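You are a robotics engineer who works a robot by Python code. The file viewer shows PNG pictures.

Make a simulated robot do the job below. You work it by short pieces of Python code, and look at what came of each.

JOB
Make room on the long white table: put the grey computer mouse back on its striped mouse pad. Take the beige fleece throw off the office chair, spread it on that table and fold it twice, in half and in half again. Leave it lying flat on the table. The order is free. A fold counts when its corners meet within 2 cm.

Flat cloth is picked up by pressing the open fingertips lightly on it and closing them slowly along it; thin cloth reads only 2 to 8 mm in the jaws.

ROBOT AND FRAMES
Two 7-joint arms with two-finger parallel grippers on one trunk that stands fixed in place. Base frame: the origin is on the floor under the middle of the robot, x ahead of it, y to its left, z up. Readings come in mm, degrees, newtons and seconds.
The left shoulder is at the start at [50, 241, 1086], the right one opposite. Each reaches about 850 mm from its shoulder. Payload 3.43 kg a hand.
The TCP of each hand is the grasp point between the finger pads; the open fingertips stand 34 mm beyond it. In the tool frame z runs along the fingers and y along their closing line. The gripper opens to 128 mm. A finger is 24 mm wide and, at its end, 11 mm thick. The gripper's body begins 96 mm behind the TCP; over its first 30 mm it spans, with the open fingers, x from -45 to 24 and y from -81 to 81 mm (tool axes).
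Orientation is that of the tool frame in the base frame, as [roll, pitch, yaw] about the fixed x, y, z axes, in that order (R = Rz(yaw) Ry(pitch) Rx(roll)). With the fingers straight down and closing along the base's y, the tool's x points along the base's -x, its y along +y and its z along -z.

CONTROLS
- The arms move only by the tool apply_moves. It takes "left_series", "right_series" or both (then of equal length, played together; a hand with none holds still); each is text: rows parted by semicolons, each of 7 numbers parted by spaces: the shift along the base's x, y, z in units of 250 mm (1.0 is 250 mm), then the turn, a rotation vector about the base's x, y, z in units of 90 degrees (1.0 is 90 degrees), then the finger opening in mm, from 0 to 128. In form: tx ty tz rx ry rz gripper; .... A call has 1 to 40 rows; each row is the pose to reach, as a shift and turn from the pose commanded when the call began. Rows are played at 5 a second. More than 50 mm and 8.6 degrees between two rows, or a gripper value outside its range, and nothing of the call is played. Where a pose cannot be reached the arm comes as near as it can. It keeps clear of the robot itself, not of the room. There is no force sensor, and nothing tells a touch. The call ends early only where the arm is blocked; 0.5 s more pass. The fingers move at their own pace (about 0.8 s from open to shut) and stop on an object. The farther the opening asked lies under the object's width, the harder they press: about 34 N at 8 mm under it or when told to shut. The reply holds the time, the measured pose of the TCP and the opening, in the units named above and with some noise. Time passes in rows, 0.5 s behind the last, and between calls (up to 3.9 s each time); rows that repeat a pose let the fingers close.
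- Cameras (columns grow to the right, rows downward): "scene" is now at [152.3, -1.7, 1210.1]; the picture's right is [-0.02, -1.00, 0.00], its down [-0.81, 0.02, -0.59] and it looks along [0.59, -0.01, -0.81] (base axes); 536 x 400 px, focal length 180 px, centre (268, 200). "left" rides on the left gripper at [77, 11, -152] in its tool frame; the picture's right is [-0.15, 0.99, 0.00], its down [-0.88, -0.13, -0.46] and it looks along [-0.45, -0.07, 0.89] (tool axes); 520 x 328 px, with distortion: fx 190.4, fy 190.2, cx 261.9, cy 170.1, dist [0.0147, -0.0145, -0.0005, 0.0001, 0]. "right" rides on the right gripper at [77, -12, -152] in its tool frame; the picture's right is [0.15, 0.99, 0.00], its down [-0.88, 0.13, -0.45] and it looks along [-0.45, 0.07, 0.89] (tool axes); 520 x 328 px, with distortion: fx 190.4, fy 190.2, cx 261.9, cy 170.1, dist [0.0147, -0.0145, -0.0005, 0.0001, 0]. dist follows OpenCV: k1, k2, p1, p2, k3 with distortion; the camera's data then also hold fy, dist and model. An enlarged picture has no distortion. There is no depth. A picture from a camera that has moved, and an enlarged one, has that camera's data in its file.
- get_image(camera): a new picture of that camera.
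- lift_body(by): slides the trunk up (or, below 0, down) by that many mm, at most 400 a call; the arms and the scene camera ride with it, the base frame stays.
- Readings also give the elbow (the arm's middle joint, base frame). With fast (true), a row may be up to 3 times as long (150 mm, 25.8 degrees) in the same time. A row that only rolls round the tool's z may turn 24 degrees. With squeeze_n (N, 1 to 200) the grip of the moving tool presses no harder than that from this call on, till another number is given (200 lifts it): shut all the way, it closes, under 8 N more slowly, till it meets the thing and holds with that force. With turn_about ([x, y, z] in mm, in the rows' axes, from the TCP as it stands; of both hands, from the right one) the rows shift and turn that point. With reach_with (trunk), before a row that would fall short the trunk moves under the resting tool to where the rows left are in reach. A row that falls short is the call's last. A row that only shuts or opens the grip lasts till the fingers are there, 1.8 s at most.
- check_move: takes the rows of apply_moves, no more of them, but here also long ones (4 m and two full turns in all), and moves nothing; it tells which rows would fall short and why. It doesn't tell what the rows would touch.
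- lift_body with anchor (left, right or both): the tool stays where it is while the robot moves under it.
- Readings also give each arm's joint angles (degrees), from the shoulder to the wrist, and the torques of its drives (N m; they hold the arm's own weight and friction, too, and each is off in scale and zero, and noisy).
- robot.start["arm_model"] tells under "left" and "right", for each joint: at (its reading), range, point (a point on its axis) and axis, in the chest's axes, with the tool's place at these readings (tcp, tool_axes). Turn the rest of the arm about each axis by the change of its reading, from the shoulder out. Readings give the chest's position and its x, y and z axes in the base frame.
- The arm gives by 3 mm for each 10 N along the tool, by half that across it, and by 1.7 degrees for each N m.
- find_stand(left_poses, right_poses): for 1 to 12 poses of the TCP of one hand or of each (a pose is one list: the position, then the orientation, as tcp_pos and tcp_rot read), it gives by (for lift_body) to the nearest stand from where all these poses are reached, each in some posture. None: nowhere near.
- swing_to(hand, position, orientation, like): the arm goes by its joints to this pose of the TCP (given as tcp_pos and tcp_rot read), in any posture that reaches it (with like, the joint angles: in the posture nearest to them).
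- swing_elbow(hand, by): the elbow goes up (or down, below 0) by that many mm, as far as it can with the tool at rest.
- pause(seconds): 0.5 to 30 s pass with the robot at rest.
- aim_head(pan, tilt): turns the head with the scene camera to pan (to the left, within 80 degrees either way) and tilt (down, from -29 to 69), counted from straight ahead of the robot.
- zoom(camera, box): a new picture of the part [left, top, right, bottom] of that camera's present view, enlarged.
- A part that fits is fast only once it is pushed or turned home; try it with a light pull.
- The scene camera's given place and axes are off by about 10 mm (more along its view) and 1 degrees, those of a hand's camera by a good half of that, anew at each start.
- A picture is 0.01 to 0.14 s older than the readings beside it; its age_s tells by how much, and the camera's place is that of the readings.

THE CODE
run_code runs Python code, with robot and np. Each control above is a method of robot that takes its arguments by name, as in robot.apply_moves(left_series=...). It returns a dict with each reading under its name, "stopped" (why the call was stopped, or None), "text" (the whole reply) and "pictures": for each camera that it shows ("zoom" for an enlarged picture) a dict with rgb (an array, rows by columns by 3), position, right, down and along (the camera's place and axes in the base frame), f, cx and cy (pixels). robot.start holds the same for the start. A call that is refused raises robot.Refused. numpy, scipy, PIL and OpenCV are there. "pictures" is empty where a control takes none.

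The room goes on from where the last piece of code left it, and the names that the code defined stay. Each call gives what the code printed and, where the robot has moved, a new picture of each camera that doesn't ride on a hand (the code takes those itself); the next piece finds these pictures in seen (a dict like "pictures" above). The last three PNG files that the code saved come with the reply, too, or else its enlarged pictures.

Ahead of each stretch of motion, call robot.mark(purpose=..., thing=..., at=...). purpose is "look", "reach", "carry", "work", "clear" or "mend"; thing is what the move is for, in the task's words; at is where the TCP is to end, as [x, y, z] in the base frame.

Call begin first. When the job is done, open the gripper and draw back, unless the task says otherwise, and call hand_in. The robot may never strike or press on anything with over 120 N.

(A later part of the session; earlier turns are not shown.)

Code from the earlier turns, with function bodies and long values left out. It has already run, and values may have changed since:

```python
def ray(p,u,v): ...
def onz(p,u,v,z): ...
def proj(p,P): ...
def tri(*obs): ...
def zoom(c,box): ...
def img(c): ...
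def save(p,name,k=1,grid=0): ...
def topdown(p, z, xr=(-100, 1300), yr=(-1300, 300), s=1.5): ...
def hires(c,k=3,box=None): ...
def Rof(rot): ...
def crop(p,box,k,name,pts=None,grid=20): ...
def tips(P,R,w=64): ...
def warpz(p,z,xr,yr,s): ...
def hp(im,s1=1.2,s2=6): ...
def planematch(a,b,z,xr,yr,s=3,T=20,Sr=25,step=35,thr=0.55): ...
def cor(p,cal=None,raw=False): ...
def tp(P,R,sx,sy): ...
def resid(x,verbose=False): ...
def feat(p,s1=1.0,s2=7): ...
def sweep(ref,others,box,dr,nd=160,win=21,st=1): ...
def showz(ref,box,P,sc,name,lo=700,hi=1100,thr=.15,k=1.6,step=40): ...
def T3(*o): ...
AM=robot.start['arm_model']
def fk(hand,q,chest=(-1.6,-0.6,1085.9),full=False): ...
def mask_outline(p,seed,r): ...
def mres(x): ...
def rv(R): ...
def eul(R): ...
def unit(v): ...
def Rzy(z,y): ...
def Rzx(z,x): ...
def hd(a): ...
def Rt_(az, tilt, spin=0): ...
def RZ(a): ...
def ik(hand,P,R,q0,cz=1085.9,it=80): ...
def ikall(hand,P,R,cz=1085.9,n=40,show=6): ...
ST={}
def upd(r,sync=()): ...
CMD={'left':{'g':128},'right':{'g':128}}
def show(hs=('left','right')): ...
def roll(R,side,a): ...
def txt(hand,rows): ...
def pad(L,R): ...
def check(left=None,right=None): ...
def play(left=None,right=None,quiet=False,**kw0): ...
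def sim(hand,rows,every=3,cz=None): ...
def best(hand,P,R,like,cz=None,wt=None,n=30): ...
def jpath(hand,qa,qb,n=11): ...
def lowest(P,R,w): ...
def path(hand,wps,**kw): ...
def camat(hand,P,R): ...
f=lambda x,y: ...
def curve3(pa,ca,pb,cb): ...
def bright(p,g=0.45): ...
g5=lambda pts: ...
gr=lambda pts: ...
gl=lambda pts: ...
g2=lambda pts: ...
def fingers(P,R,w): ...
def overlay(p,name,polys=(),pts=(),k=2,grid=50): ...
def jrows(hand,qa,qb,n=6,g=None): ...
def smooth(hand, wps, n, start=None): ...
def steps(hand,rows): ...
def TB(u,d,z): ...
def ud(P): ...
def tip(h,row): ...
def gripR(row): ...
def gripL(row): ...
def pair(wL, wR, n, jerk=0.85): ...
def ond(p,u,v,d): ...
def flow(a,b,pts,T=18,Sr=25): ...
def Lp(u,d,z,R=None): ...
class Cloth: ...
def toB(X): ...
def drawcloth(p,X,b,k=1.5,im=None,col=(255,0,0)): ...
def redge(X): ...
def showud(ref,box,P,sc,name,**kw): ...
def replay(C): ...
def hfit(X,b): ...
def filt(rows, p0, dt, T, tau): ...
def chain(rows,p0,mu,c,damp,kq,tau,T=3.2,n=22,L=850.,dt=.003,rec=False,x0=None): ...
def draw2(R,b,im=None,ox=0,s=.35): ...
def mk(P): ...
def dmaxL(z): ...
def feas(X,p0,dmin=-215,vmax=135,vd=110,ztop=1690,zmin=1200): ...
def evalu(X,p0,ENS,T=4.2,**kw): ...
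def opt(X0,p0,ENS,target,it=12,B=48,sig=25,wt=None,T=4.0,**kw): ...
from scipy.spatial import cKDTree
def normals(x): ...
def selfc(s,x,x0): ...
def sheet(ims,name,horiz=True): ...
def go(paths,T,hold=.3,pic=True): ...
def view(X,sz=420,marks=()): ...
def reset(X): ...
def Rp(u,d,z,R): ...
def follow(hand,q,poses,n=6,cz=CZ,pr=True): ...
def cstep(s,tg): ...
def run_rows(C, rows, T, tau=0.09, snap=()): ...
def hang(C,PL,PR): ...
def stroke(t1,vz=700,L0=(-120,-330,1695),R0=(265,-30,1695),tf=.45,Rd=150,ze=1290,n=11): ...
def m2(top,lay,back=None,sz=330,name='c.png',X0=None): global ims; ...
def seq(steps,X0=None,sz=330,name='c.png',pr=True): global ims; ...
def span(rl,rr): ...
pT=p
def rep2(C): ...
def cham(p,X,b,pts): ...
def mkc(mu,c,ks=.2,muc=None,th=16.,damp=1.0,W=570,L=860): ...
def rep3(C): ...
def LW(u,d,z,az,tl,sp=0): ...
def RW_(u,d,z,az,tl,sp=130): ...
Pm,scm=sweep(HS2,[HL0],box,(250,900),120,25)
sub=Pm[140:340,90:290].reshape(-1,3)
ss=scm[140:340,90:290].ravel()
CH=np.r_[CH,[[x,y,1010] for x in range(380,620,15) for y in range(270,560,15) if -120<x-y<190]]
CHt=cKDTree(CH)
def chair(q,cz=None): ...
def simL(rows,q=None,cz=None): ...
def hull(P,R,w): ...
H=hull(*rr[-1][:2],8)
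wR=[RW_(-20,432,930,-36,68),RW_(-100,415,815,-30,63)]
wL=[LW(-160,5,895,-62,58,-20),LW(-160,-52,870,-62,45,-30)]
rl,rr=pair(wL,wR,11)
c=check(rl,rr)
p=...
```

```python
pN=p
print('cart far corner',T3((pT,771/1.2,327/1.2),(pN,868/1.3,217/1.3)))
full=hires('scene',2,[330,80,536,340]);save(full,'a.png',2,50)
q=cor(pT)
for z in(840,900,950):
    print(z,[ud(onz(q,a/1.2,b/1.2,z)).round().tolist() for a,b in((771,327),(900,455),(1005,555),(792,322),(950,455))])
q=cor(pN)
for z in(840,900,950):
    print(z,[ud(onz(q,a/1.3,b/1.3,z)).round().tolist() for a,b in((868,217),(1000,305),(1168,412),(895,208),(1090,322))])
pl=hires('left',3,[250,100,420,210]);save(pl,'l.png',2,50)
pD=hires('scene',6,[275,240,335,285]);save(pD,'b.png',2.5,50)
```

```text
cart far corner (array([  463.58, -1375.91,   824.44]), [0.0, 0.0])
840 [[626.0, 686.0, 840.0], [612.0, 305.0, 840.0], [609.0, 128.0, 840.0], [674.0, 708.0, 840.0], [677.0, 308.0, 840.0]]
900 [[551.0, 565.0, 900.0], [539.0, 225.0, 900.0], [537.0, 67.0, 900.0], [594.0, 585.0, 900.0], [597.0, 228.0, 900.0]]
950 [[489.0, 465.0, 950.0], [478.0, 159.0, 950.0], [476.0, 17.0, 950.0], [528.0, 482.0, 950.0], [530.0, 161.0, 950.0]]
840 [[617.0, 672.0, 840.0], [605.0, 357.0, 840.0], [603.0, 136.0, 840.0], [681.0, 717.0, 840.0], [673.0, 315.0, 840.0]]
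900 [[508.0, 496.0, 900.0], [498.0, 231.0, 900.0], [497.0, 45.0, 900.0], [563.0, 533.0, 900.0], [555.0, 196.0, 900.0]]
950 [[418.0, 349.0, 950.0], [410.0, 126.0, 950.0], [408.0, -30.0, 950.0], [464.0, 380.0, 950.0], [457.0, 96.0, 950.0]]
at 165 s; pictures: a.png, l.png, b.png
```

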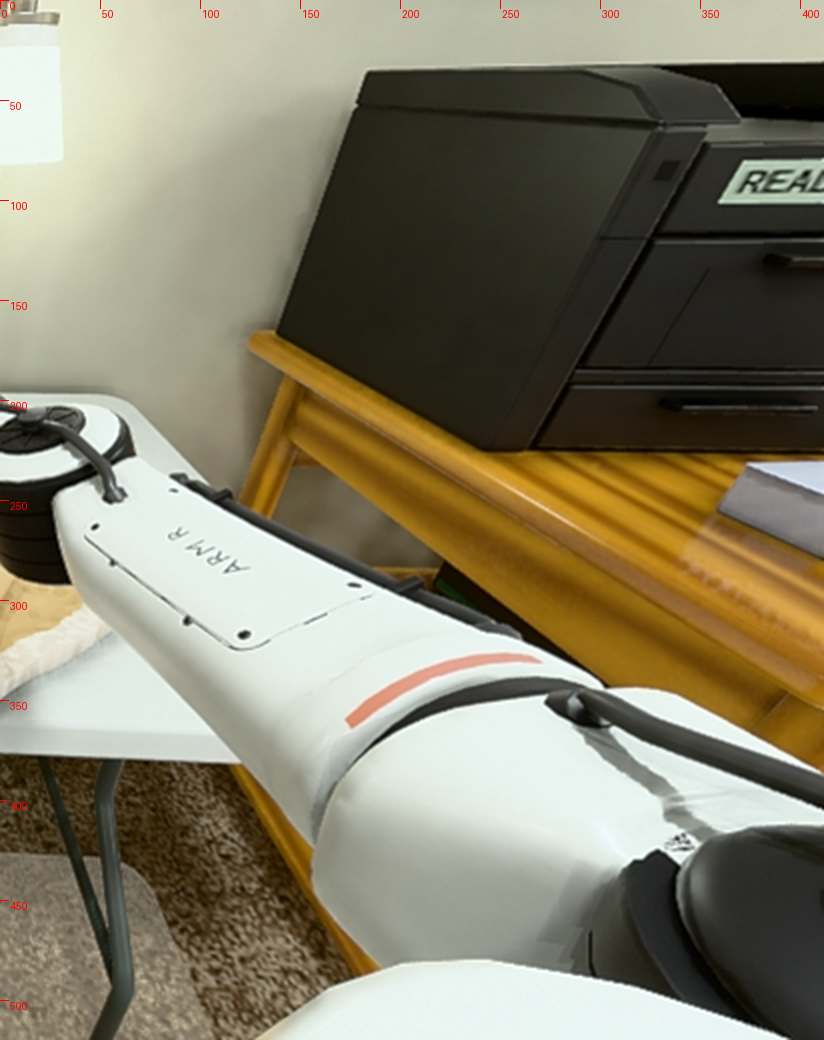

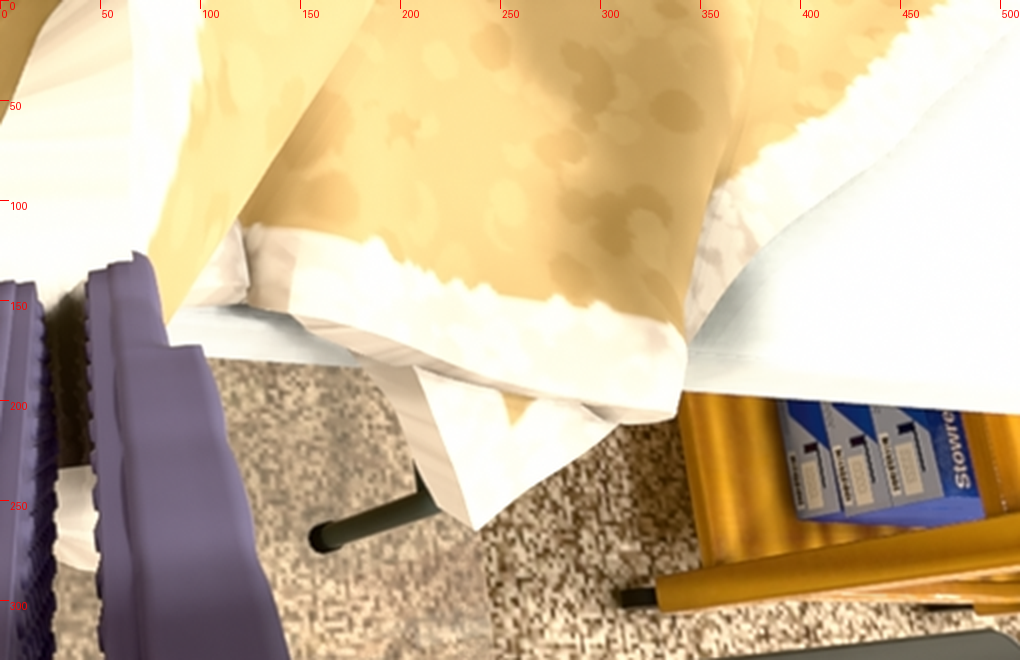

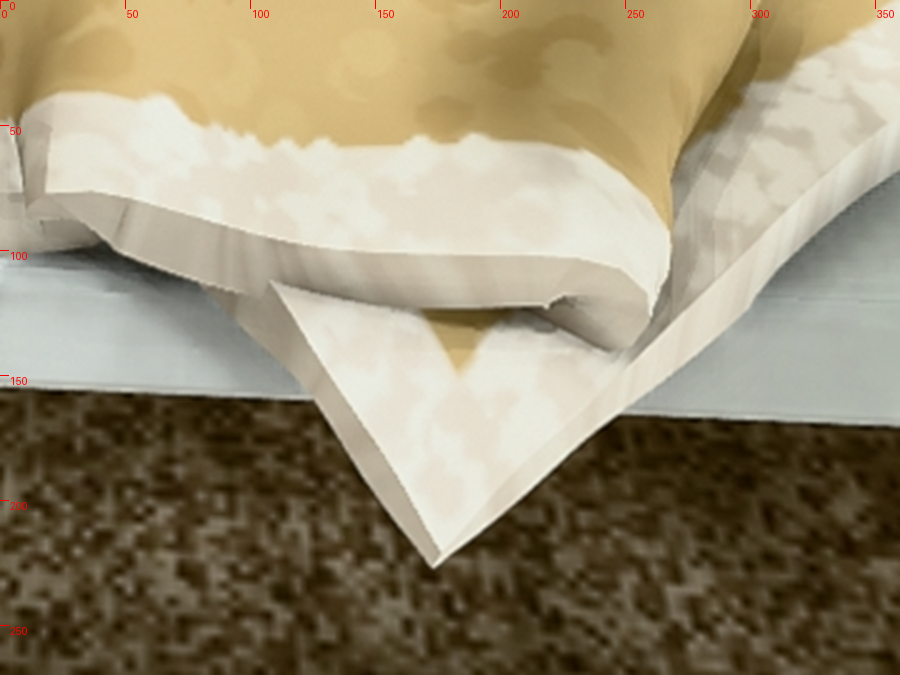

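```python
Dt,e=T3((pD,175,222),(pl,237,264));print('D tip',ud(Dt).round(),e)
P1,e=T3((pD,108,112),(pl,207,184));print('long edge',ud(P1).round(),e)
P2,e=T3((pD,183,149),(pl,258,213));print('inner trim corner',ud(P2).round(),e)
P3,e=T3((pD,250,143),(pl,308,212));print('short edge',ud(P3).round(),e)
qR=ST['right']['q']
def tz(a): return a-135   # table angle (from +u) -> base azimuth
for a,tl,sp in((80,75,90),(80,75,-90),(95,75,90),(95,75,-90),(95,60,90),(95,60,-90),(110,60,90)):
    R=Rt_(tz(a),tl,sp);print(a,tl,sp);ikall('right',Dt+R[:,2]*5,R,ST['cz'],20,3)
```

```text
D tip [ 15. -61. 732.] [1.4, 1.4]
long edge [-19. -17. 761.] [0.4, 0.4]
inner trim corner [ 20. -31. 752.] [1.1, 1.1]
short edge [ 55. -30. 757.] [0.8, 0.8]
80 75 90
   8 [  -5.   40.  -42.  125.  -51. -107.    3.] elbow [  41. -430.  801.]
   1 [   4.   46.  -54.  125.  136.  114. -170.] elbow [  77. -453.  823.]
   1 [-18.  23. -24. 125. 117.  90. 171.] elbow [ -24. -353.  768.]
80 75 -90
   8 [-24.   5. -12. 125. -71. -72. 164.] elbow [ -60. -267.  758.]
   5 [-26. -18.   1. 125. 101.  49. -23.] elbow [ -65. -147.  775.]
95 75 90
   31 [-23.  42. -28. 130. -55. -84.   1.] elbow [ -30. -441.  823.]
   7 [-34. -16.   7. 130. 120.  31. 143.] elbow [-102. -157.  790.]
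   5 [  26.   62.  -88.  130.  -35. -110.   27.] elbow [ 121. -507.  904.]
95 75 -90
   30 [-23.  43. -30. 130. 126.  85.   2.] elbow [ -25. -445.  826.]
   7 [  17.   62.  -77.  130.  -38. -108. -157.] elbow [ 101. -506.  893.]
   2 [ 168.  127.  136.  130.  -49.  -95. -170.] elbow [  23. -480.  851.]
95 60 90
   37 [-27.  26. -10. 138. -35. -78. -25.] elbow [ -62. -376.  791.]
   11 [  51.   68. -104.  138.  -10. -104.   33.] elbow [ 147. -523.  961.]
   9 [-28. -14.   8. 138. 146.  53. 118.] elbow [ -74. -171.  772.]
95 60 -90
   19 [-27.  27. -10. 138. 145.  78. -24.] elbow [ -60. -381.  793.]
   12 [  30.   69.  -81.  138.  -14. -103. -155.] elbow [ 116. -524.  937.]
   9 [  80.   61. -136.  138.   -1. -106. -132.] elbow [ 204. -507. 1005.]
110 60 90
   33 [  9.  80. -65. 140. -24. -82.  21.] elbow [  68. -543.  977.]
   25 [  63.   79. -122.  140.  -22.  -86.   31.] elbow [ 111. -543. 1004.]
   8 [  -1.   78.  -54.  140.  156.   81. -161.] elbow [  58. -542.  970.]
at 165 s; pictures: none, as the robot has not moved
```

```python
P1,R1_=RW_(-108,398,792,-31,57)
rows=[(P,R,0) for P,R,g in smooth('right',[(P1,R1_,0)],3)]+[(P1,R1_,40)]*3
H=hull(P1,R1_,40);print(H[np.argsort(H[:,2])[:5]].round())
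P2=P1-R1_[:,0]*45-R1_[:,2]*25
R3=Rt_(-40,55,110);P3=TB(-60,250,960)
rows+=smooth('right',[(P2,R1_,40),(P3,R3,40)],8,start=(P1,R1_,40))
print(steps('right',rows));c=check(right=rows);sim('right',rows,3)
for P,R,g in rows[6:]: H=hull(P,R,40);print(H[np.argmin(H[:,2])].round(),end=' ')
if 'every row' in c['text']:
    robot.mark(purpose='clear',thing='beige fleece throw',at=P3.round().tolist())
    r=play(right=rows)
    p=hires('scene',3,[170,110,470,320]);save(p,'a.png',1.3)
    pr=img('right');pr['cam']='right';save(pr,'r.png',2)
```

```text
[[-116.  386.  761.]
 [-136.  390.  774.]
 [-106.  250.  793.]
 [ -84.  421.  801.]
 [  -5.  224.  805.]]
(np.float64(53.2), np.float64(6.0))
check 14 : every row is in reach
0 [ 756. -620.  822.] [  82.   38. -108.   23.   67.  -19.   -3.] 0.0 0.0 [ 302. -416. 1005.]
3 [ 752. -607.  806.] [  81.   36. -106.   22.   72.  -23.   -8.] 0.0 0.0 [ 306. -410. 1004.]
6 [ 755. -602.  810.] [  82.   36. -106.   23.   72.  -24.   -7.] 0.1 0.0 [ 307. -409. 1006.]
9 [ 736. -555.  901.] [ 100.   45. -115.   52.   57.  -44.    6.] 0.0 0.0 [ 280. -447. 1080.]
12 [ 638. -547.  957.] [ 116.   61. -119.   84.   50.  -63.    6.] 0.0 0.0 [ 201. -505. 1112.]
13 [ 631. -547.  960.] [ 117.   62. -119.   86.   50.  -64.    5.] 0.1 0.0 [ 196. -508. 1112.]
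[-121.  385.  765.] [-136.  380.  779.] [-150.  367.  813.] [-135.  339.  855.] [-106.  304.  885.] [-79. 277. 903.] [-65. 264. 911.] [-60. 259. 913.] Traceback (most recent call last):
  File "code124", line 11, in <module>
    r=play(right=rows)
  File "code18", line 46, in play
    r=robot.apply_moves(**kw);upd(r);bad=False
Refused: row 10 steps farther than a row can; nothing moved
at 165 s; pictures: scene
```

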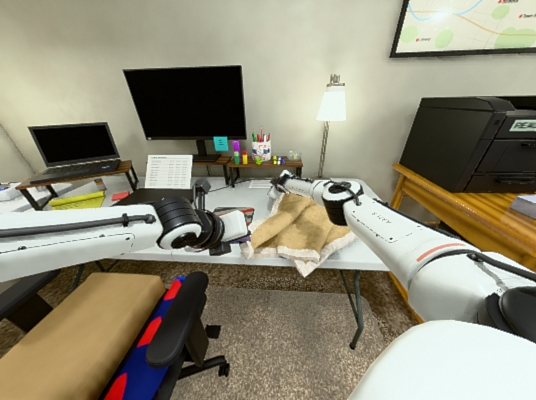

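```python
def auto(hand,wps,start=None,v=47,w=8.2,nmin=2):
    s0=start or (CMD[hand]['P'],CMD[hand]['R'],CMD[hand]['g'])
    for n in range(nmin,120):
        rows=smooth(hand,wps,n,start=start);W=[s0]+rows
        if max(np.linalg.norm(a[0]-b[0]) for a,b in zip(W,W[1:]))<v and max(np.degrees(np.linalg.norm(rv(a[1]@b[1].T))) for a,b in zip(W,W[1:]))<w: return rows
rows=[(P,R,0) for P,R,g in smooth('right',[(P1,R1_,0)],3)]+[(P1,R1_,40)]*3
R3=Rt_(-42,58,105);P3=TB(-20,170,970)
rows+=auto('right',[(P2,R1_,40),(P3,R3,40)],start=(P1,R1_,40))
print(len(rows),steps('right',rows));c=check(right=rows)
if 'every row' in c['text']:
    robot.mark(purpose='clear',thing='beige fleece throw',at=P3.round().tolist())
    r=play(right=rows)
    p=hires('scene',3,[170,110,470,320]);save(p,'a.png',1.3)
    pr=img('right');pr['cam']='right';save(pr,'r.png',2)
```

```text
19 (np.float64(46.3), np.float64(4.3))
check 19 : every row is in reach
right [ 546.8 -518.2  969.8] [-123.    12.7 -139.8] w 39.4 q [ 123.   75. -119.  111.   41.  -78.    7.] el [ 136. -535. 1091.]
chest 1049.0 t 170.0
at 170 s; pictures: scene, a.png, r.png
```

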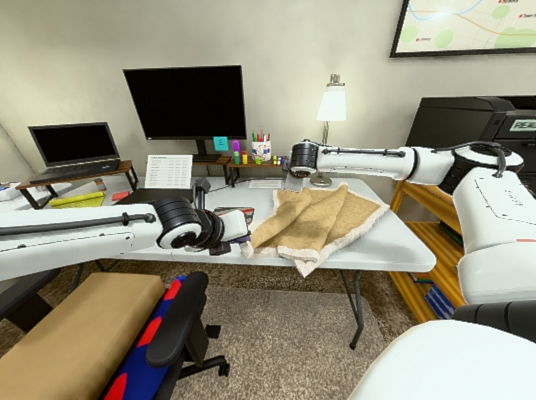

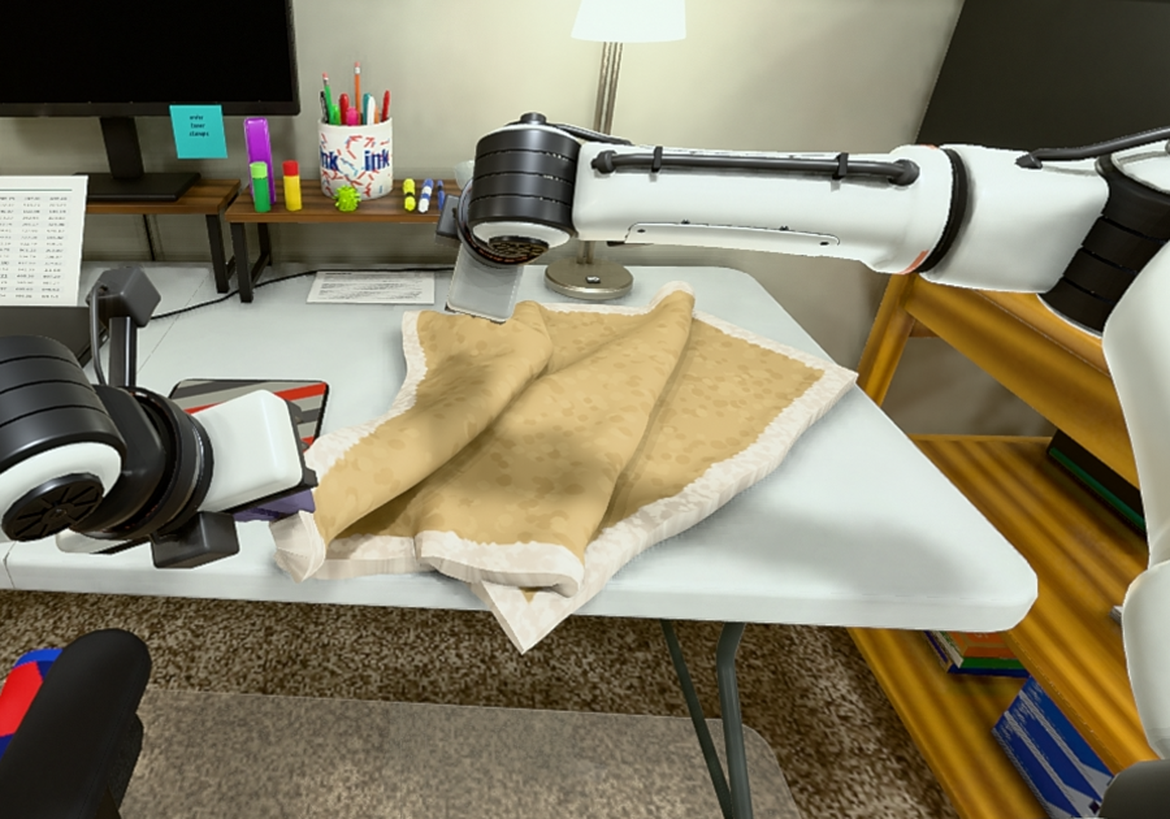

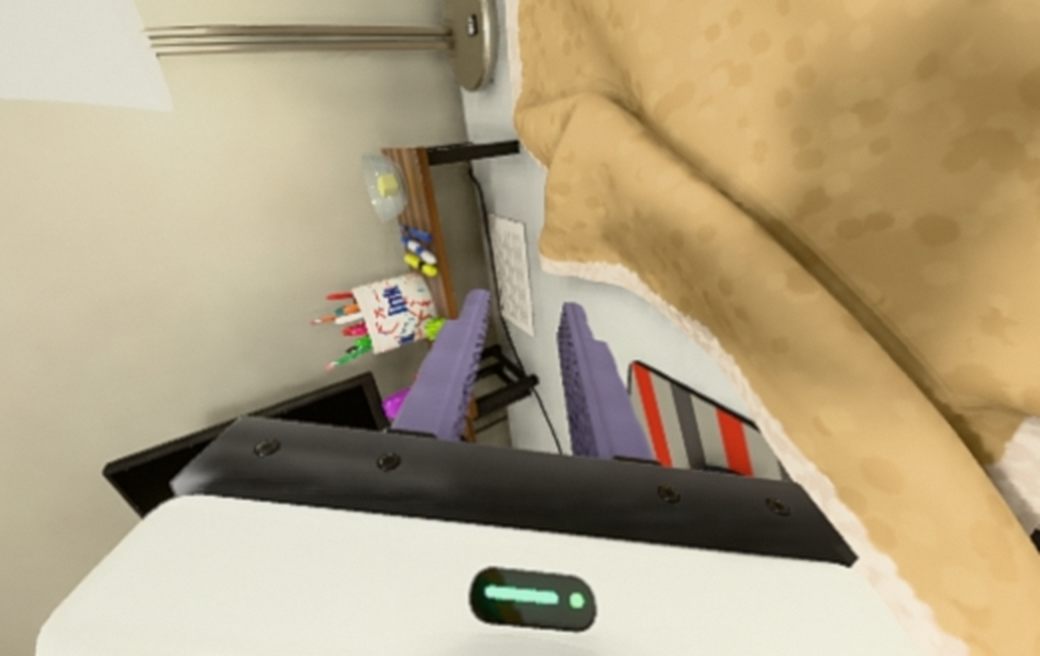

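```python
robot.mark(purpose='reach',thing='beige fleece throw',at=(ST['right']['P']+[0,0,160]).round().tolist())
r=robot.lift_body(by=160,anchor='left');upd(r,('left','right'));show();print(r['stopped'])
p=hires('scene',4,[220,170,400,320]);save(p,'a.png',1.6,50)
pr=img('right');pr['cam']='right';save(pr,'r.png',2)
```

```text
left [ 477.  -242.9  891.1] [153.5 -37.7 -22.7] w 7.4 q [  95.  -13. -125.   76.   58.  -20.  -89.] el [ 346.  154. 1222.]
right [ 546.6 -518.7 1129.1] [-123.1   12.6 -140.1] w 39.4 q [ 124.   75. -120.  111.   42.  -78.    8.] el [ 139. -535. 1255.]
chest 1208.2 t 172.8
None
at 173 s; pictures: scene, a.png, r.png
```

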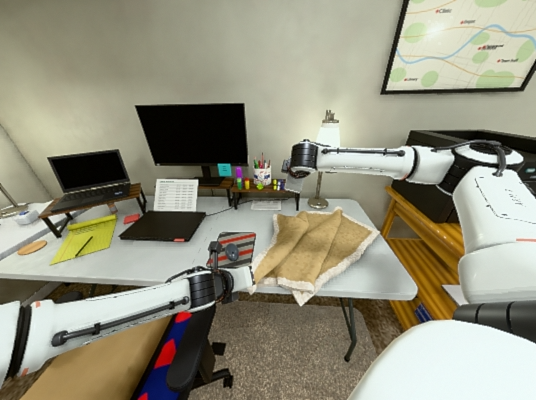

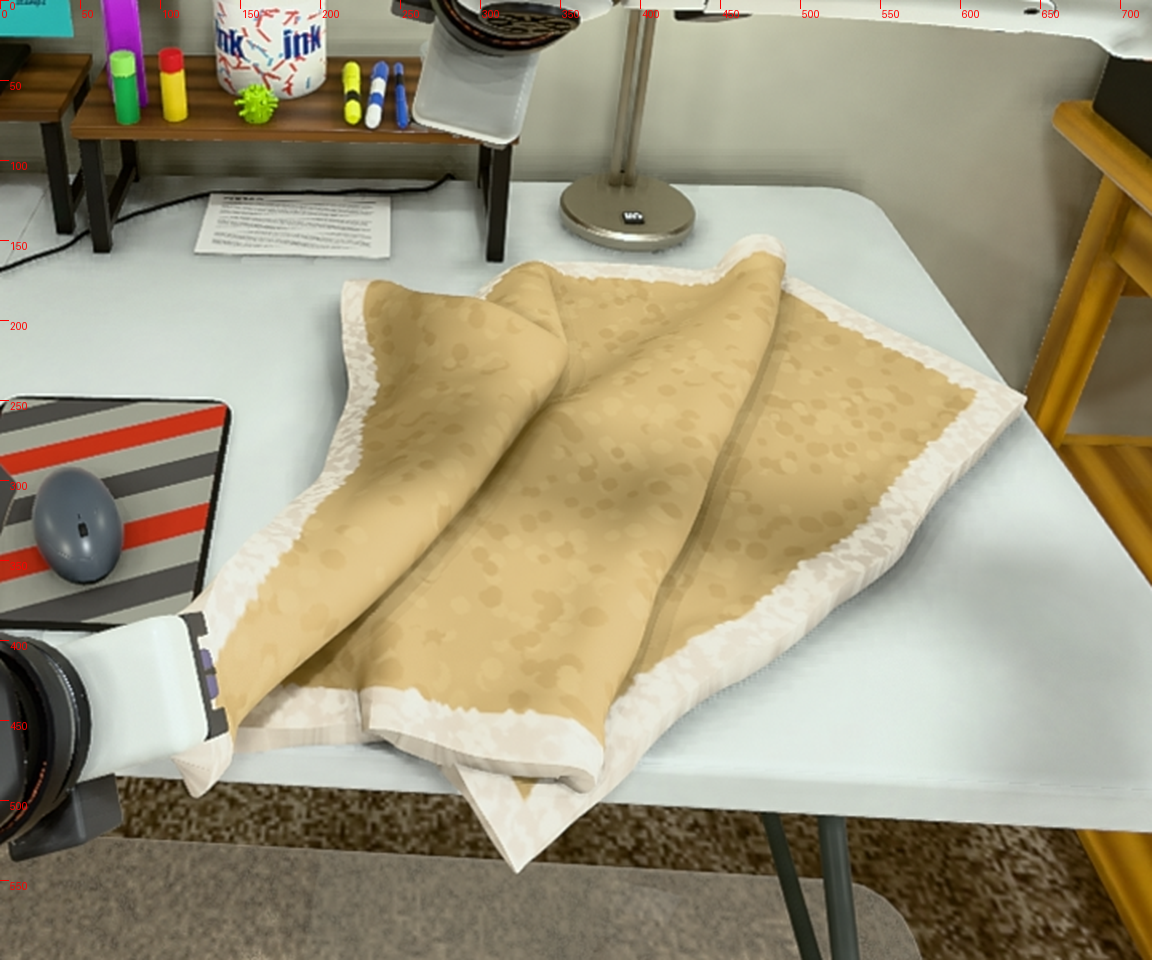

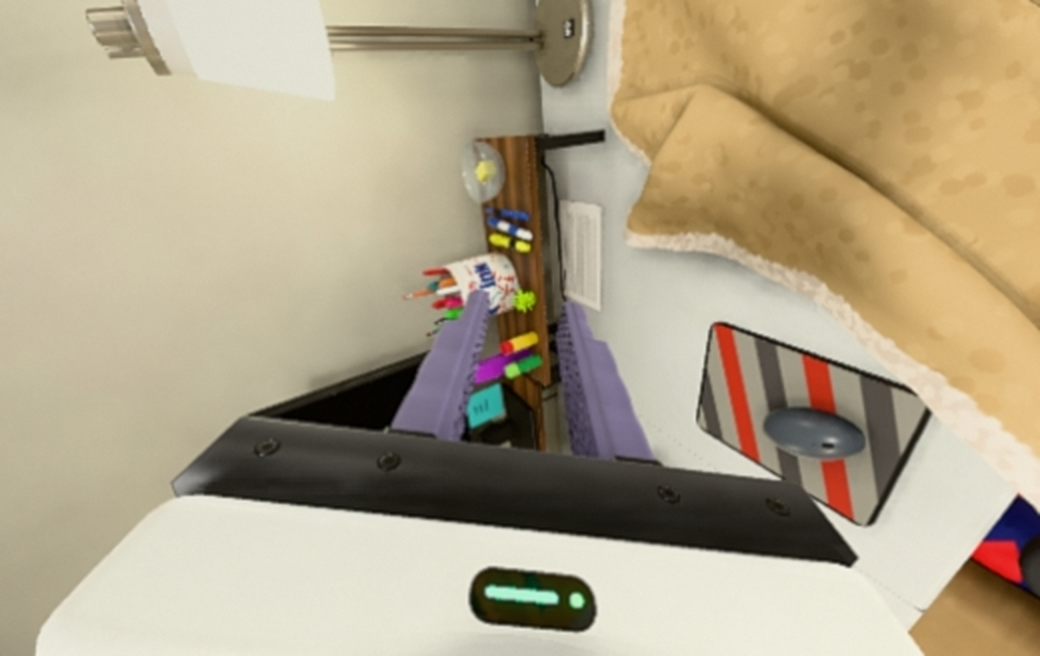

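```python
CZ=ST['cz']
def TP(u,d,z,a,tl,sp,off=34): R=Rt_(a-135,tl,sp);return (TB(u,d,z)-off*R[:,2],R)
for a,tl in((65,65),(75,70),(85,70),(85,60),(95,70)):
    print(a,tl)
    W=[TP(20-70*np.cos(np.radians(a)),-22-70*np.sin(np.radians(a)),770,a,tl,90),TP(20,-22,740,a,tl,90),TP(300,-40,790,85,70,90),TP(560,-40,900,85,65,70),TP(300,20,1100,85,65,0),TP(-100,-50,790,85,70,-80)]
    follow('right',ST['right']['q'],W,10,CZ)
```

```text
65 65
   [  68   20 -133  102   46 -115   86] 0.0 0.0 el [  10. -122. 1086.] wr [-113. -307.  884.]
   [  69   26 -139   96   40 -104   82] 0.1 0.0 el [  39. -107. 1092.] wr [ -83. -244.  854.]
   [  44   76 -147  114  -32 -106   83] 0.0 0.0 el [ 315. -134. 1135.] wr [ 278. -293.  882.]
   [  19  100 -147   91  -55  -89  102] 0.0 0.0 el [ 375. -182. 1245.] wr [ 539. -284. 1014.]
   [ -47  147  -86  144  -44 -100   35] 37.4 6.1 el [ 138. -116. 1376.] wr [ 312. -241. 1165.]
   [  20   29  -70  100  -36 -110 -152] 0.0 0.0 el [ 157. -212.  946.] wr [-122. -303.  882.]
75 70
   [  69   13 -147  105   45 -115   94] 0.0 0.0 el [ -18. -138. 1085.] wr [ -64. -335.  862.]
   [  68   22 -147   98   33 -107   86] 0.0 0.0 el [  27. -116. 1082.] wr [ -46. -267.  832.]
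   [  44   76 -147  114  -32 -106   83] 0.0 0.0 el [ 315. -134. 1135.] wr [ 278. -293.  882.]
   [  19  100 -147   91  -55  -89  102] 0.0 0.0 el [ 375. -182. 1245.] wr [ 539. -284. 1014.]
   [ -47  147  -86  144  -44 -100   35] 37.4 6.1 el [ 138. -116. 1376.] wr [ 312. -241. 1165.]
   [  20   29  -70  100  -36 -110 -152] 0.0 0.0 el [ 157. -212.  946.] wr [-122. -303.  882.]
85 70
   [  67   21 -147  110   28 -115   87] 16.8 3.3 el [  22. -120. 1078.] wr [ -21. -328.  865.]
   [  65   28 -147  102   17 -109   81] 0.1 0.0 el [  62. -108. 1074.] wr [  -2. -275.  832.]
   [  44   76 -147  114  -32 -106   83] 0.0 0.0 el [ 315. -134. 1135.] wr [ 278. -293.  882.]
   [  19  100 -147   91  -55  -89  102] 0.0 0.0 el [ 375. -182. 1245.] wr [ 539. -284. 1014.]
   [ -47  147  -86  144  -44 -100   35] 37.4 6.1 el [ 138. -116. 1376.] wr [ 312. -241. 1165.]
   [  20   29  -70  100  -36 -110 -152] 0.0 0.0 el [ 157. -212.  946.] wr [-122. -303.  882.]
85 60
   [  67   31 -141  120   20 -115   79] 0.0 0.0 el [  71.  -99. 1088.] wr [  -7. -325.  905.]
   [  70   36 -145  111   16 -100   76] 0.1 0.0 el [  93.  -88. 1107.] wr [  -0. -255.  875.]
   [  44   76 -147  114  -32 -106   83] 0.1 0.0 el [ 315. -134. 1135.] wr [ 278. -293.  883.]
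   [  19  100 -147   91  -55  -89  102] 0.0 0.0 el [ 375. -182. 1245.] wr [ 539. -284. 1014.]
   [ -47  147  -86  144  -44 -100   35] 37.4 6.1 el [ 138. -116. 1376.] wr [ 312. -241. 1165.]
   [  20   29  -70  100  -36 -110 -152] 0.0 0.0 el [ 157. -212.  946.] wr [-122. -303.  882.]
95 70
   [  25   49 -104  116  -34 -115   43] 0.1 0.0 el [ 231. -158. 1010.] wr [  48. -345.  862.]
   [  29   52 -101  106  -29 -101   46] 0.1 0.0 el [ 232. -145. 1026.] wr [  42. -275.  832.]
   [  13   81 -111  114  -38 -101   77] 0.0 0.0 el [ 346. -158. 1142.] wr [ 278. -293.  882.]
   [  -3   97 -130   91  -50  -93  105] 0.0 0.0 el [ 364. -167. 1229.] wr [ 539. -284. 1014.]
   [-45 147 -87 144 -46 -99  34] 38.6 6.4 el [ 142. -121. 1382.] wr [ 313. -241. 1166.]
   [  20   29  -70  100  -36 -110 -152] 0.0 0.0 el [ 157. -212.  946.] wr [-122. -303.  882.]
at 173 s; pictures: none, as the robot has not moved
```

```python
for a,tl,sp in((110,75,80),(125,75,75),(140,75,70),(125,65,75)):
    print(a,tl)
    ca,sa=np.cos(np.radians(a)),np.sin(np.radians(a))
    W=[TP(60,-40,900,(a+93)/2,55,95),TP(8-65*ca,-25-65*sa,760,a,tl,sp),TP(8,-25,742,a,tl,sp),TP(300,-40,800,160,45,90),TP(560,-40,900,180,15,90),TP(300,20,1100,180,0,90),TP(-100,-50,790,180,-25,90)]
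    follow('right',ST['right']['q'],W,10,CZ)
    check(right=auto('right',[w+(70,) for w in W[:3]]))
```

```text
110 75
   [  90   85 -147  144  -14  -87   39] 27.1 1.3 el [ 327. -133. 1191.] wr [  99. -244. 1029.]
   [  44   47 -138  110  -35 -115   49] 0.0 0.0 el [ 188. -124. 1037.] wr [ 119. -331.  830.]
   [  49   48 -136  103  -32 -103   51] 0.1 0.0 el [ 184. -113. 1053.] wr [  97. -270.  812.]
   [  40  107 -124   81 -143  -56  116] 0.1 0.0 el [ 390. -206. 1260.] wr [ 479. -105.  991.]
   [  36  102 -140   30 -159  -84  119] 0.1 0.0 el [ 384. -192. 1242.] wr [ 630.  -40. 1161.]
   [ -24  147  -72   71 -164  -78  146] 45.0 7.0 el [ 193. -172. 1434.] wr [ 350.   72. 1357.]
   [ -63  147    0  116 -155   14  172] 102.0 35.6 el [  85.  -88. 1306.] wr [  17. -104. 1014.]
check 23 : right hand would fall short: row 9, 10, 11, 12, 13, 14, 15, 16, 17, 18, 19 (row 9: joint 4 at its end (1 is at the shoulder); short by 4.0 mm and 0.0 degrees; another posture of the arm reaches the last pose; with reach_with the robot looks for a place from which the rows are in reach)
125 75
   [  91  101 -147  144  -23  -68   26] 24.5 1.4 el [ 388. -196. 1190.] wr [ 136. -235. 1032.]
   [  46   56 -146  108  -54 -103   46] 0.0 0.0 el [ 230. -115. 1071.] wr [ 195. -292.  830.]
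   [  51   54 -143  101  -48  -94   48] 0.1 0.0 el [ 213. -107. 1076.] wr [ 158. -239.  812.]
   [  41  108 -125   81 -144  -56  117] 0.0 0.0 el [ 392. -208. 1260.] wr [ 479. -105.  991.]
   [  37  103 -139   30 -160  -83  119] 0.1 0.0 el [ 385. -194. 1242.] wr [ 630.  -40. 1161.]
   [ -24  147  -72   71 -164  -78  146] 45.0 7.0 el [ 193. -172. 1434.] wr [ 350.   72. 1357.]
   [ -63  147    0  116 -155   14  172] 102.0 35.6 el [  85.  -88. 1306.] wr [  17. -104. 1014.]
check 24 : right hand would fall short: row 10, 11, 12, 13, 14, 15, 16, 17, 18, 19 (row 10: joint 4 at its end (1 is at the shoulder); short by 38.0 mm and 3.0 degrees; another posture of the arm reaches the last pose; with reach_with the robot looks for a place from which the rows are in reach)
140 75
   [  99  120 -147  144  -19  -48    6] 15.5 1.2 el [ 431. -285. 1170.] wr [ 165. -227. 1041.]
   [  47   67 -147  100  -74  -89   47] 0.0 0.0 el [ 275. -119. 1107.] wr [ 258. -234.  830.]
   [  51   62 -143   95  -68  -81   49] 0.1 0.0 el [ 248. -110. 1098.] wr [ 208. -193.  812.]
   [  44  108 -126   81 -146  -55  118] 0.0 0.0 el [ 394. -212. 1259.] wr [ 479. -105.  991.]
   [  37  103 -139   30 -160  -83  119] 0.1 0.0 el [ 385. -194. 1242.] wr [ 630.  -40. 1161.]
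   [ -24  147  -72   71 -164  -78  146] 45.0 7.0 el [ 193. -172. 1434.] wr [ 350.   72. 1357.]
   [ -63  147    0  116 -155   14  172] 102.0 35.6 el [  85.  -88. 1306.] wr [  17. -104. 1014.]
check 27 : right hand would fall short: row 11, 12, 13, 14, 15, 16, 17, 18, 19 (row 11: joint 4 at its end (1 is at the shoulder); short by 41.0 mm and 3.0 degrees; another posture of the arm reaches the last pose; with reach_with the robot looks for a place from which the rows are in reach)
125 65
   [  91  101 -147  144  -23  -68   26] 24.5 1.4 el [ 388. -196. 1190.] wr [ 136. -235. 1032.]
   [  54   65 -147  117  -52  -90   40] 0.0 0.0 el [ 259. -109. 1111.] wr [ 186. -279.  874.]
   [  59   62 -144  110  -45  -81   42] 0.1 0.0 el [ 239. -100. 1114.] wr [ 148. -225.  856.]
   [  41  108 -125   81 -144  -55  117] 0.0 0.0 el [ 392. -208. 1260.] wr [ 479. -105.  991.]
   [  37  103 -139   30 -160  -83  120] 0.1 0.0 el [ 385. -194. 1242.] wr [ 630.  -40. 1161.]
   [ -24  147  -72   71 -164  -78  146] 45.0 7.0 el [ 193. -172. 1434.] wr [ 350.   72. 1357.]
   [ -63  147    0  116 -155   14  172] 102.0 35.6 el [  85.  -88. 1306.] wr [  17. -104. 1014.]
check 24 : right hand would fall short: row 10, 11, 12, 13, 14, 15, 16, 17, 18, 19 (row 10: joint 4 at its end (1 is at the shoulder); short by 32.0 mm and 2.0 degrees; another posture of the arm reaches the last pose; with reach_with the robot looks for a place from which the rows are in reach)
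at 173 s; pictures: scene
```

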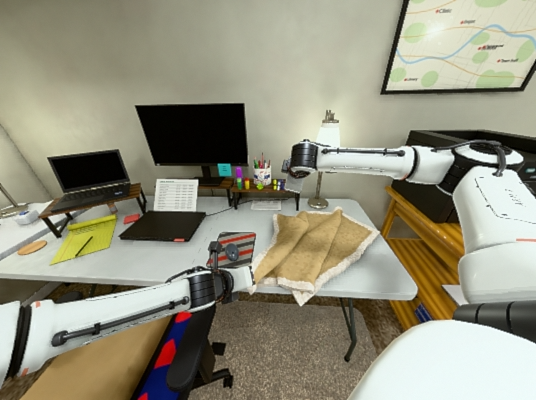

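```python
for a,tl,sp in((100,72,90),(110,72,85),(118,72,80)):
    print(a,tl)
    ca,sa=np.cos(np.radians(a)),np.sin(np.radians(a))
    W=[TP(20,40,890,(a+93)/2,55,98),TP(14-60*ca,-24-60*sa,790,a,tl-6,sp),TP(14-55*ca,-24-55*sa,752,a,tl,sp),TP(14,-24,742,a,tl,sp),TP(300,-40,790,100,65,80),TP(570,-40,900,80,60,60),TP(380,60,1000,90,45,10),TP(100,80,950,95,42,-20),TP(-100,-50,790,100,45,-45)]
    follow('right',ST['right']['q'],W,10,CZ)
    check(right=auto('right',[w+(70,) for w in W[:4]]))
    check(right=sum([auto('right',[w+(70,)],start=(w0+(70,)) if w0 else None) for w0,w in zip([None]+W,W)],[]))
```

```text
100 72
   [  98   77 -140  135    5  -83   40] 0.0 0.0 el [ 289. -107. 1205.] wr [  45. -180. 1045.]
   [  50   51 -131  124  -21 -115   54] 0.0 0.0 el [ 191. -108. 1065.] wr [  67. -326.  900.]
   [  41   45 -127  110  -26 -115   56] 0.1 0.0 el [ 183. -130. 1027.] wr [  68. -331.  836.]
   [  45   48 -126  105  -24 -105   57] 0.0 0.0 el [ 187. -118. 1046.] wr [  59. -277.  826.]
   [  41   87 -147  111  -54  -91   71] 0.0 0.0 el [ 352. -156. 1177.] wr [ 342. -281.  904.]
   [  32  114 -145   95  -65  -69   87] 0.0 0.0 el [ 393. -228. 1300.] wr [ 529. -270. 1035.]
   [ -4 145 -89 118 -74 -34  49] 0.0 0.0 el [ 263. -229. 1450.] wr [ 380. -131. 1191.]
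   [-23 147 -32 132  13 -33 -42] 0.0 0.0 el [ 181. -171. 1435.] wr [ 116. -100. 1151.]
   [-66 147  18 129  30 -63 -71] 53.2 6.9 el [  77.  -87. 1298.] wr [ -37. -197. 1043.]
check 22 : every row is in reach
check 80 : right hand would fall short: row 38, 39, 40 (row 38: joint 1, 2 at its end (1 is at the shoulder); short by 22.0 mm and 2.0 degrees; another posture of the arm reaches the last pose; with reach_with the robot looks for a place from which the rows are in reach)
110 72
   [  99   83 -142  135    1  -77   35] 0.0 0.0 el [ 315. -124. 1201.] wr [  64. -177. 1045.]
   [  58   54 -147  125  -30 -109   52] 0.0 0.0 el [ 199.  -96. 1093.] wr [ 119. -312.  900.]
   [  49   46 -143  111  -30 -112   58] 0.1 0.0 el [ 176. -114. 1050.] wr [ 121. -317.  836.]
   [  54   48 -142  106  -28 -102   58] 0.0 0.0 el [ 175. -103. 1068.] wr [ 102. -265.  826.]
   [  41   87 -147  111  -54  -91   71] 0.1 0.0 el [ 352. -156. 1177.] wr [ 342. -281.  904.]
   [  32  114 -145   95  -65  -69   87] 0.0 0.0 el [ 393. -228. 1300.] wr [ 529. -270. 1035.]
   [ -4 145 -89 118 -74 -34  49] 0.0 0.0 el [ 263. -229. 1450.] wr [ 380. -131. 1191.]
   [-23 147 -32 132  13 -33 -42] 0.0 0.0 el [ 181. -171. 1435.] wr [ 116. -100. 1151.]
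   [-66 147  18 129  30 -63 -71] 53.2 6.9 el [  77.  -87. 1298.] wr [ -37. -197. 1043.]
check 22 : every row is in reach
check 80 : right hand would fall short: row 38, 39, 40 (row 38: joint 1, 2 at its end (1 is at the shoulder); short by 22.0 mm and 2.0 degrees; another posture of the arm reaches the last pose; with reach_with the robot looks for a place from which the rows are in reach)
118 72
   [ 101   88 -143  136   -2  -71   30] 0.0 0.0 el [ 336. -140. 1197.] wr [  79. -173. 1045.]
   [  57   64 -147  124  -44  -98   43] 0.0 0.0 el [ 250. -104. 1114.] wr [ 158. -295.  900.]
   [  47   54 -143  110  -44 -104   49] 0.1 0.0 el [ 218. -114. 1065.] wr [ 160. -299.  836.]
   [  52   54 -141  105  -40  -95   51] 0.0 0.0 el [ 210. -105. 1078.] wr [ 135. -251.  826.]
   [  41   87 -147  111  -54  -91   71] 0.0 0.0 el [ 352. -156. 1177.] wr [ 342. -281.  904.]
   [  32  114 -145   95  -65  -69   87] 0.0 0.0 el [ 393. -228. 1300.] wr [ 529. -270. 1035.]
   [ -4 145 -89 118 -74 -34  49] 0.0 0.0 el [ 263. -229. 1450.] wr [ 380. -131. 1191.]
   [-23 147 -32 132  13 -33 -42] 0.0 0.0 el [ 181. -171. 1435.] wr [ 116. -100. 1151.]
   [-66 147  18 129  30 -63 -71] 53.2 6.9 el [  77.  -87. 1298.] wr [ -37. -197. 1043.]
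check 22 : every row is in reach
check 79 : right hand would fall short: row 38, 39, 40 (row 38: joint 1, 2 at its end (1 is at the shoulder); short by 22.0 mm and 2.0 degrees; another posture of the arm reaches the last pose; with reach_with the robot looks for a place from which the rows are in reach)
at 173 s; pictures: scene
```

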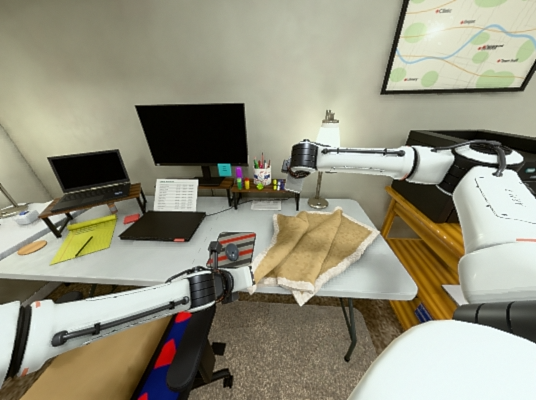

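```python
def swivel(hand,q,dz,cz=None,step=1.0):
    # move along the self-motion until the elbow has changed its height by dz
    cz=cz or ST['cz'];ch=(-1.6,-.6,cz);P,R,pts,_=fk(hand,q,ch,True);z0=pts[3][2];q=q.copy();lim=np.array(AM[hand]['range'])
    for k in range(400):
        p,Rr,pts,axs=fk(hand,q,ch,True)
        if (pts[3][2]-z0)*np.sign(dz)>=abs(dz): break
        J=np.r_[np.cross(axs,p-pts).T/300,axs.T];n=np.linalg.svd(J)[2][-1]
        e=(np.cross(axs[:3],pts[3]-pts[:3])*n[:3,None]).sum(0)[2]
        if abs(e)<5: break
        q2=q+n*np.sign(e*dz)*step*2
        if (q2<lim[:,0]).any() or (q2>lim[:,1]).any(): break
        q=ik(hand,P,R,q2,cz)[0]
    return q
a,tl,sp=105,72,88;ca,sa=np.cos(np.radians(a)),np.sin(np.radians(a))
W=[TP(20,40,890,(a+93)/2,55,98),TP(14-60*ca,-24-60*sa,790,a,tl-6,sp),TP(14-55*ca,-24-55*sa,752,a,tl,sp),TP(14,-24,742,a,tl,sp),TP(300,-40,790,95,68,80),TP(570,-40,900,75,65,60),TP(380,60,1000,85,60,10),TP(100,80,950,95,55,-20),TP(-100,-50,790,100,50,-45)]
for dz in(-120,-200,-260):
    q=swivel('right',ST['right']['q'],dz);print(dz,q.round(),ud(fk('right',q,(-1.6,-.6,CZ),True)[2][3]).round())
    follow('right',q,W,10,CZ)
```

```text
-120 [ 48.  66. -29. 111.  27. -92. -13.] [ 257. -102. 1132.]
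   [  7  81 -44 135   0 -80  23] 0.0 0.0 el [ 336. -148. 1146.] wr [  55. -178. 1045.]
   [ -9  60 -65 125 -49 -90  25] 0.0 0.0 el [ 333. -205. 1040.] wr [  93. -320.  900.]
   [ -8  53 -67 111 -58 -89  31] 0.1 0.0 el [ 319. -225. 1009.] wr [  95. -325.  836.]
   [ -3  54 -64 106 -53 -82  32] 0.0 0.0 el [ 308. -210. 1011.] wr [  80. -272.  826.]
   [-29  85 -72 111 -52 -93  67] 0.0 0.0 el [ 366. -173. 1165.] wr [ 322. -289.  891.]
   [-44  99 -90  98 -38 -90  98] 0.0 0.0 el [ 342. -145. 1229.] wr [ 507. -276. 1014.]
   [-53 141 -79 126 -41 -82  52] 0.0 0.0 el [ 156.  -99. 1344.] wr [ 360. -173. 1135.]
   [-36 147 -30 137   1 -59 -26] 0.0 0.0 el [ 147. -137. 1404.] wr [ 119. -140. 1105.]
   [-66 147  17 130  27 -67 -69] 65.1 8.8 el [  77.  -86. 1298.] wr [ -29. -203. 1042.]
-200 [ 37.  48.  -6. 111.  12. -99. -32.] [ 200. -115. 1055.]
   [-22  44   2 135  -7 -78 -17] 0.0 0.0 el [ 336. -271.  995.] wr [  55. -178. 1045.]
   [-43  32 -18 125 -62 -59   3] 0.0 0.0 el [ 368. -386. 1001.] wr [  93. -320.  900.]
   [-39  28 -21 111 -77 -56  17] 0.0 0.0 el [ 349. -393.  981.] wr [  95. -325.  835.]
   [-32  29 -18 106 -71 -52  15] 0.1 0.0 el [ 330. -364.  965.] wr [  80. -272.  825.]
   [ -66    9   31  111 -101  -14   45] 0.1 0.0 el [ 371. -527. 1069.] wr [ 322. -289.  891.]
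   [-66   6  72  98 -86  17  27] 0.0 0.0 el [ 370. -536. 1078.] wr [ 507. -276. 1014.]
   [ -66   21   77  126 -134   44   37] 0.0 0.0 el [ 410. -466. 1090.] wr [ 360. -173. 1135.]
   [ -66   70   48  137 -164   70   64] 4.3 1.4 el [ 403. -226. 1157.] wr [ 120. -135. 1113.]
   [ -66  147   17  130 -153   67  111] 65.2 8.8 el [  77.  -86. 1298.] wr [ -29. -203. 1042.]
-260 [ 40.  17.  16. 111. -15. -98. -65.] [  58. -166.  995.]
   [-14   1  19 135 -12 -70 -63] 0.0 0.0 el [ 186. -408.  903.] wr [  55. -179. 1045.]
   [-45 -19  13 125 -37 -13 -56] 0.0 0.0 el [ 207. -585.  987.] wr [  93. -320.  900.]
   [ -43   -9    8  111 -105  -18   18] 0.0 0.0 el [ 241. -550.  971.] wr [  95. -325.  835.]
   [-32 -13  18 106 -96  -8   5] 0.0 0.0 el [ 191. -526.  941.] wr [  80. -272.  825.]
   [-52  -8  47 111 -71  10   1] 0.0 0.0 el [ 285. -564. 1009.] wr [ 322. -289.  891.]
   [-66   6  72  98 -86  17  27] 0.1 0.0 el [ 370. -536. 1078.] wr [ 507. -276. 1014.]
   [ -66   21   77  126 -134   44   37] 0.0 0.0 el [ 410. -466. 1090.] wr [ 360. -173. 1135.]
   [ -66   70   48  137 -164   70   64] 4.3 1.4 el [ 403. -226. 1157.] wr [ 120. -135. 1113.]
   [ -66  147   17  130 -153   67  111] 65.2 8.8 el [  77.  -86. 1298.] wr [ -29. -203. 1042.]
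at 173 s; pictures: none, as the robot has not moved
```

```python
def chainrows(hand,W,g): return sum([auto(hand,[w+(g,)],start=(w0+(g,)) if w0 else None) for w0,w in zip([None]+W,W)],[])
W0=W[:4]
for Wt in ([TP(300,-40,800,70,50,45),TP(570,-40,900,30,50,10),TP(380,60,1000,55,55,0),TP(100,80,950,90,55,-20),TP(-100,-50,790,105,45,-45)],
           [TP(280,-40,800,60,45,45),TP(570,-40,900,15,50,0),TP(380,60,1000,45,60,0),TP(100,80,950,85,55,-20),TP(-100,-50,790,105,45,-45)]):
    follow('right',ST['right']['q'],W0+Wt,10,CZ);check(right=chainrows('right',W0+Wt,70))
```

```text
[  99   80 -141  135    3  -80   38] 0.0 0.0 el [ 302. -115. 1203.] wr [  55. -178. 1045.]
   [  60   48 -146  125  -20 -114   59] 0.0 0.0 el [ 166.  -94. 1084.] wr [  93. -320.  900.]
   [  48   43 -140  111  -24 -115   61] 0.1 0.0 el [ 164. -117. 1041.] wr [  95. -325.  836.]
   [  53   46 -139  106  -22 -105   61] 0.0 0.0 el [ 166. -106. 1061.] wr [  80. -272.  826.]
   [  68  105 -142  131  -16  -74   11] 0.0 0.0 el [ 401. -214. 1220.] wr [ 229. -234.  974.]
   [  45  129 -110  113   25  -48  -29] 0.0 0.0 el [ 408. -294. 1333.] wr [ 391. -143. 1074.]
   [ 34 133 -78 132  28 -58 -52] 0.0 0.0 el [ 383. -283. 1372.] wr [ 253. -121. 1155.]
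   [ 24 102 -56 137  14 -73 -86] 0.0 0.0 el [ 360. -166. 1255.] wr [ 100. -141. 1105.]
   [  26   52  -67  123   -2  -89 -127] 0.0 0.0 el [ 233. -145. 1026.] wr [ -50. -234.  981.]
check 74 : every row is in reach
   [  99   80 -141  135    3  -80   38] 0.0 0.0 el [ 302. -115. 1203.] wr [  55. -178. 1045.]
   [  60   48 -146  125  -20 -114   59] 0.0 0.0 el [ 166.  -94. 1084.] wr [  93. -320.  900.]
   [  48   43 -140  111  -24 -115   61] 0.1 0.0 el [ 164. -117. 1041.] wr [  95. -325.  836.]
   [  53   46 -139  106  -22 -105   61] 0.0 0.0 el [ 166. -106. 1061.] wr [  80. -272.  826.]
   [  79  104 -141  133    3  -79    6] 0.0 0.0 el [ 396. -207. 1205.] wr [ 185. -205.  991.]
   [  62  127 -109  108   40  -67  -51] 0.0 0.0 el [ 429. -303. 1281.] wr [ 370.  -94. 1074.]
   [ 59 121 -88 130  27 -84 -60] 0.0 0.0 el [ 418. -270. 1282.] wr [ 215. -105. 1135.]
   [ 54  95 -81 136  17 -82 -91] 0.0 0.0 el [ 360. -161. 1215.] wr [  81. -140. 1105.]
   [  48   54  -92  123    5  -89 -113] 0.0 0.0 el [ 204. -105. 1076.] wr [ -50. -234.  981.]
check 76 : every row is in reach
at 173 s; pictures: scene
```

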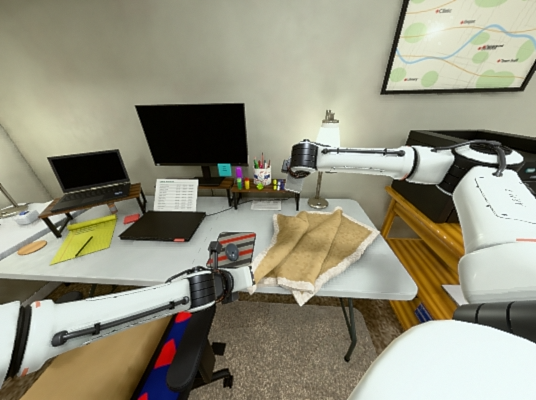

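```python
a,tl,sp=124,83,78;ca,sa=np.cos(np.radians(a)),np.sin(np.radians(a))
Wp=[TP(15,70,900,100,55,98),TP(45,-45,850,112,66,90),TP(11-75*ca,-24-75*sa,745,a,tl,sp)]
Wg=TP(11,-24,733,a,tl,sp)
Wt=[TP(280,-40,800,65,48,45),TP(570,-40,900,22,50,0),TP(380,60,1000,48,60,0),TP(100,80,950,85,55,-20),TP(-100,-50,790,105,45,-45)]
follow('right',ST['right']['q'],Wp+[Wg]+Wt,10,CZ)
rows=auto('right',[w+(62,) for w in Wp]);print(len(rows));c=check(right=rows);check(right=rows+auto('right',[Wg+(62,)],start=rows[-1]))
for P,R,g in rows[::2]: H=hull(P,R,g);print(H[np.argmin(H[:,2])].round(),end=' ')
```

```text
[ 102   82 -139  131    6  -74   32] 0.0 0.0 el [ 313. -122. 1205.] wr [  53. -148. 1055.]
   [  69   76 -147  135  -40  -93   45] 0.0 0.0 el [ 293. -114. 1161.] wr [ 137. -274.  960.]
   [  38   47 -145   95  -51 -114   54] 0.0 0.0 el [ 205. -137. 1025.] wr [ 203. -308.  778.]
   [  44   47 -143   89  -47 -103   57] 0.1 0.0 el [ 189. -123. 1039.] wr [ 161. -246.  766.]
   [  72  101 -140  133   -5  -79   10] 0.0 0.0 el [ 390. -197. 1209.] wr [ 195. -222.  981.]
   [  52  128 -109  111   34  -57  -46] 0.0 0.0 el [ 419. -298. 1311.] wr [ 378. -118. 1074.]
   [ 50 124 -84 131  26 -78 -56] 0.0 0.0 el [ 410. -271. 1311.] wr [ 224. -114. 1135.]
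   [ 44  95 -72 136  17 -82 -90] 0.0 0.0 el [ 358. -160. 1220.] wr [  81. -140. 1105.]
   [  41   54  -84  123    3  -89 -118] 0.0 0.0 el [ 215. -116. 1060.] wr [ -50. -234.  981.]
22
check 22 : every row is in reach
check 24 : every row is in reach
[ -16.  181. 1079.] [ -15.  177. 1065.] [ -12.  167. 1036.] [ -5. 143. 984.] [  8. 101. 921.] [ 29.  37. 858.] [ 54. -33. 828.] [ 46. -78. 788.] [  95. -222.  733.] [ 104. -221.  696.] [ 108. -218.  678.]
at 173 s; pictures: scene
```

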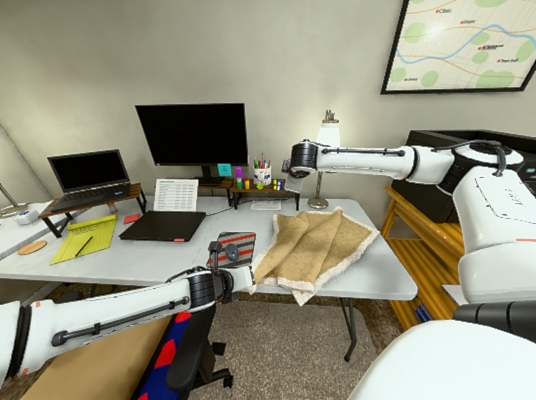

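```python
robot.mark(purpose='reach',thing='beige fleece throw',at=Wg[0].round().tolist())
r=play(right=rows)
pr=hires('right',3,[150,40,400,260]);overlay(pr,'r.png',fingers(*Wg,62),k=1.4)
pD=hires('scene',6,[265,265,345,335]);overlay(pD,'a.png',fingers(*Wg,62),k=2)
```

```text
right [ 280.7 -381.7  750. ] [-97.3 -11.7 -99.5] w 61.6 q [  19.   57. -116.   95.  -68. -100.   46.] el [ 100. -489. 1032.]
chest 1208.7 t 177.5
at 178 s; pictures: scene, r.png, a.png
```

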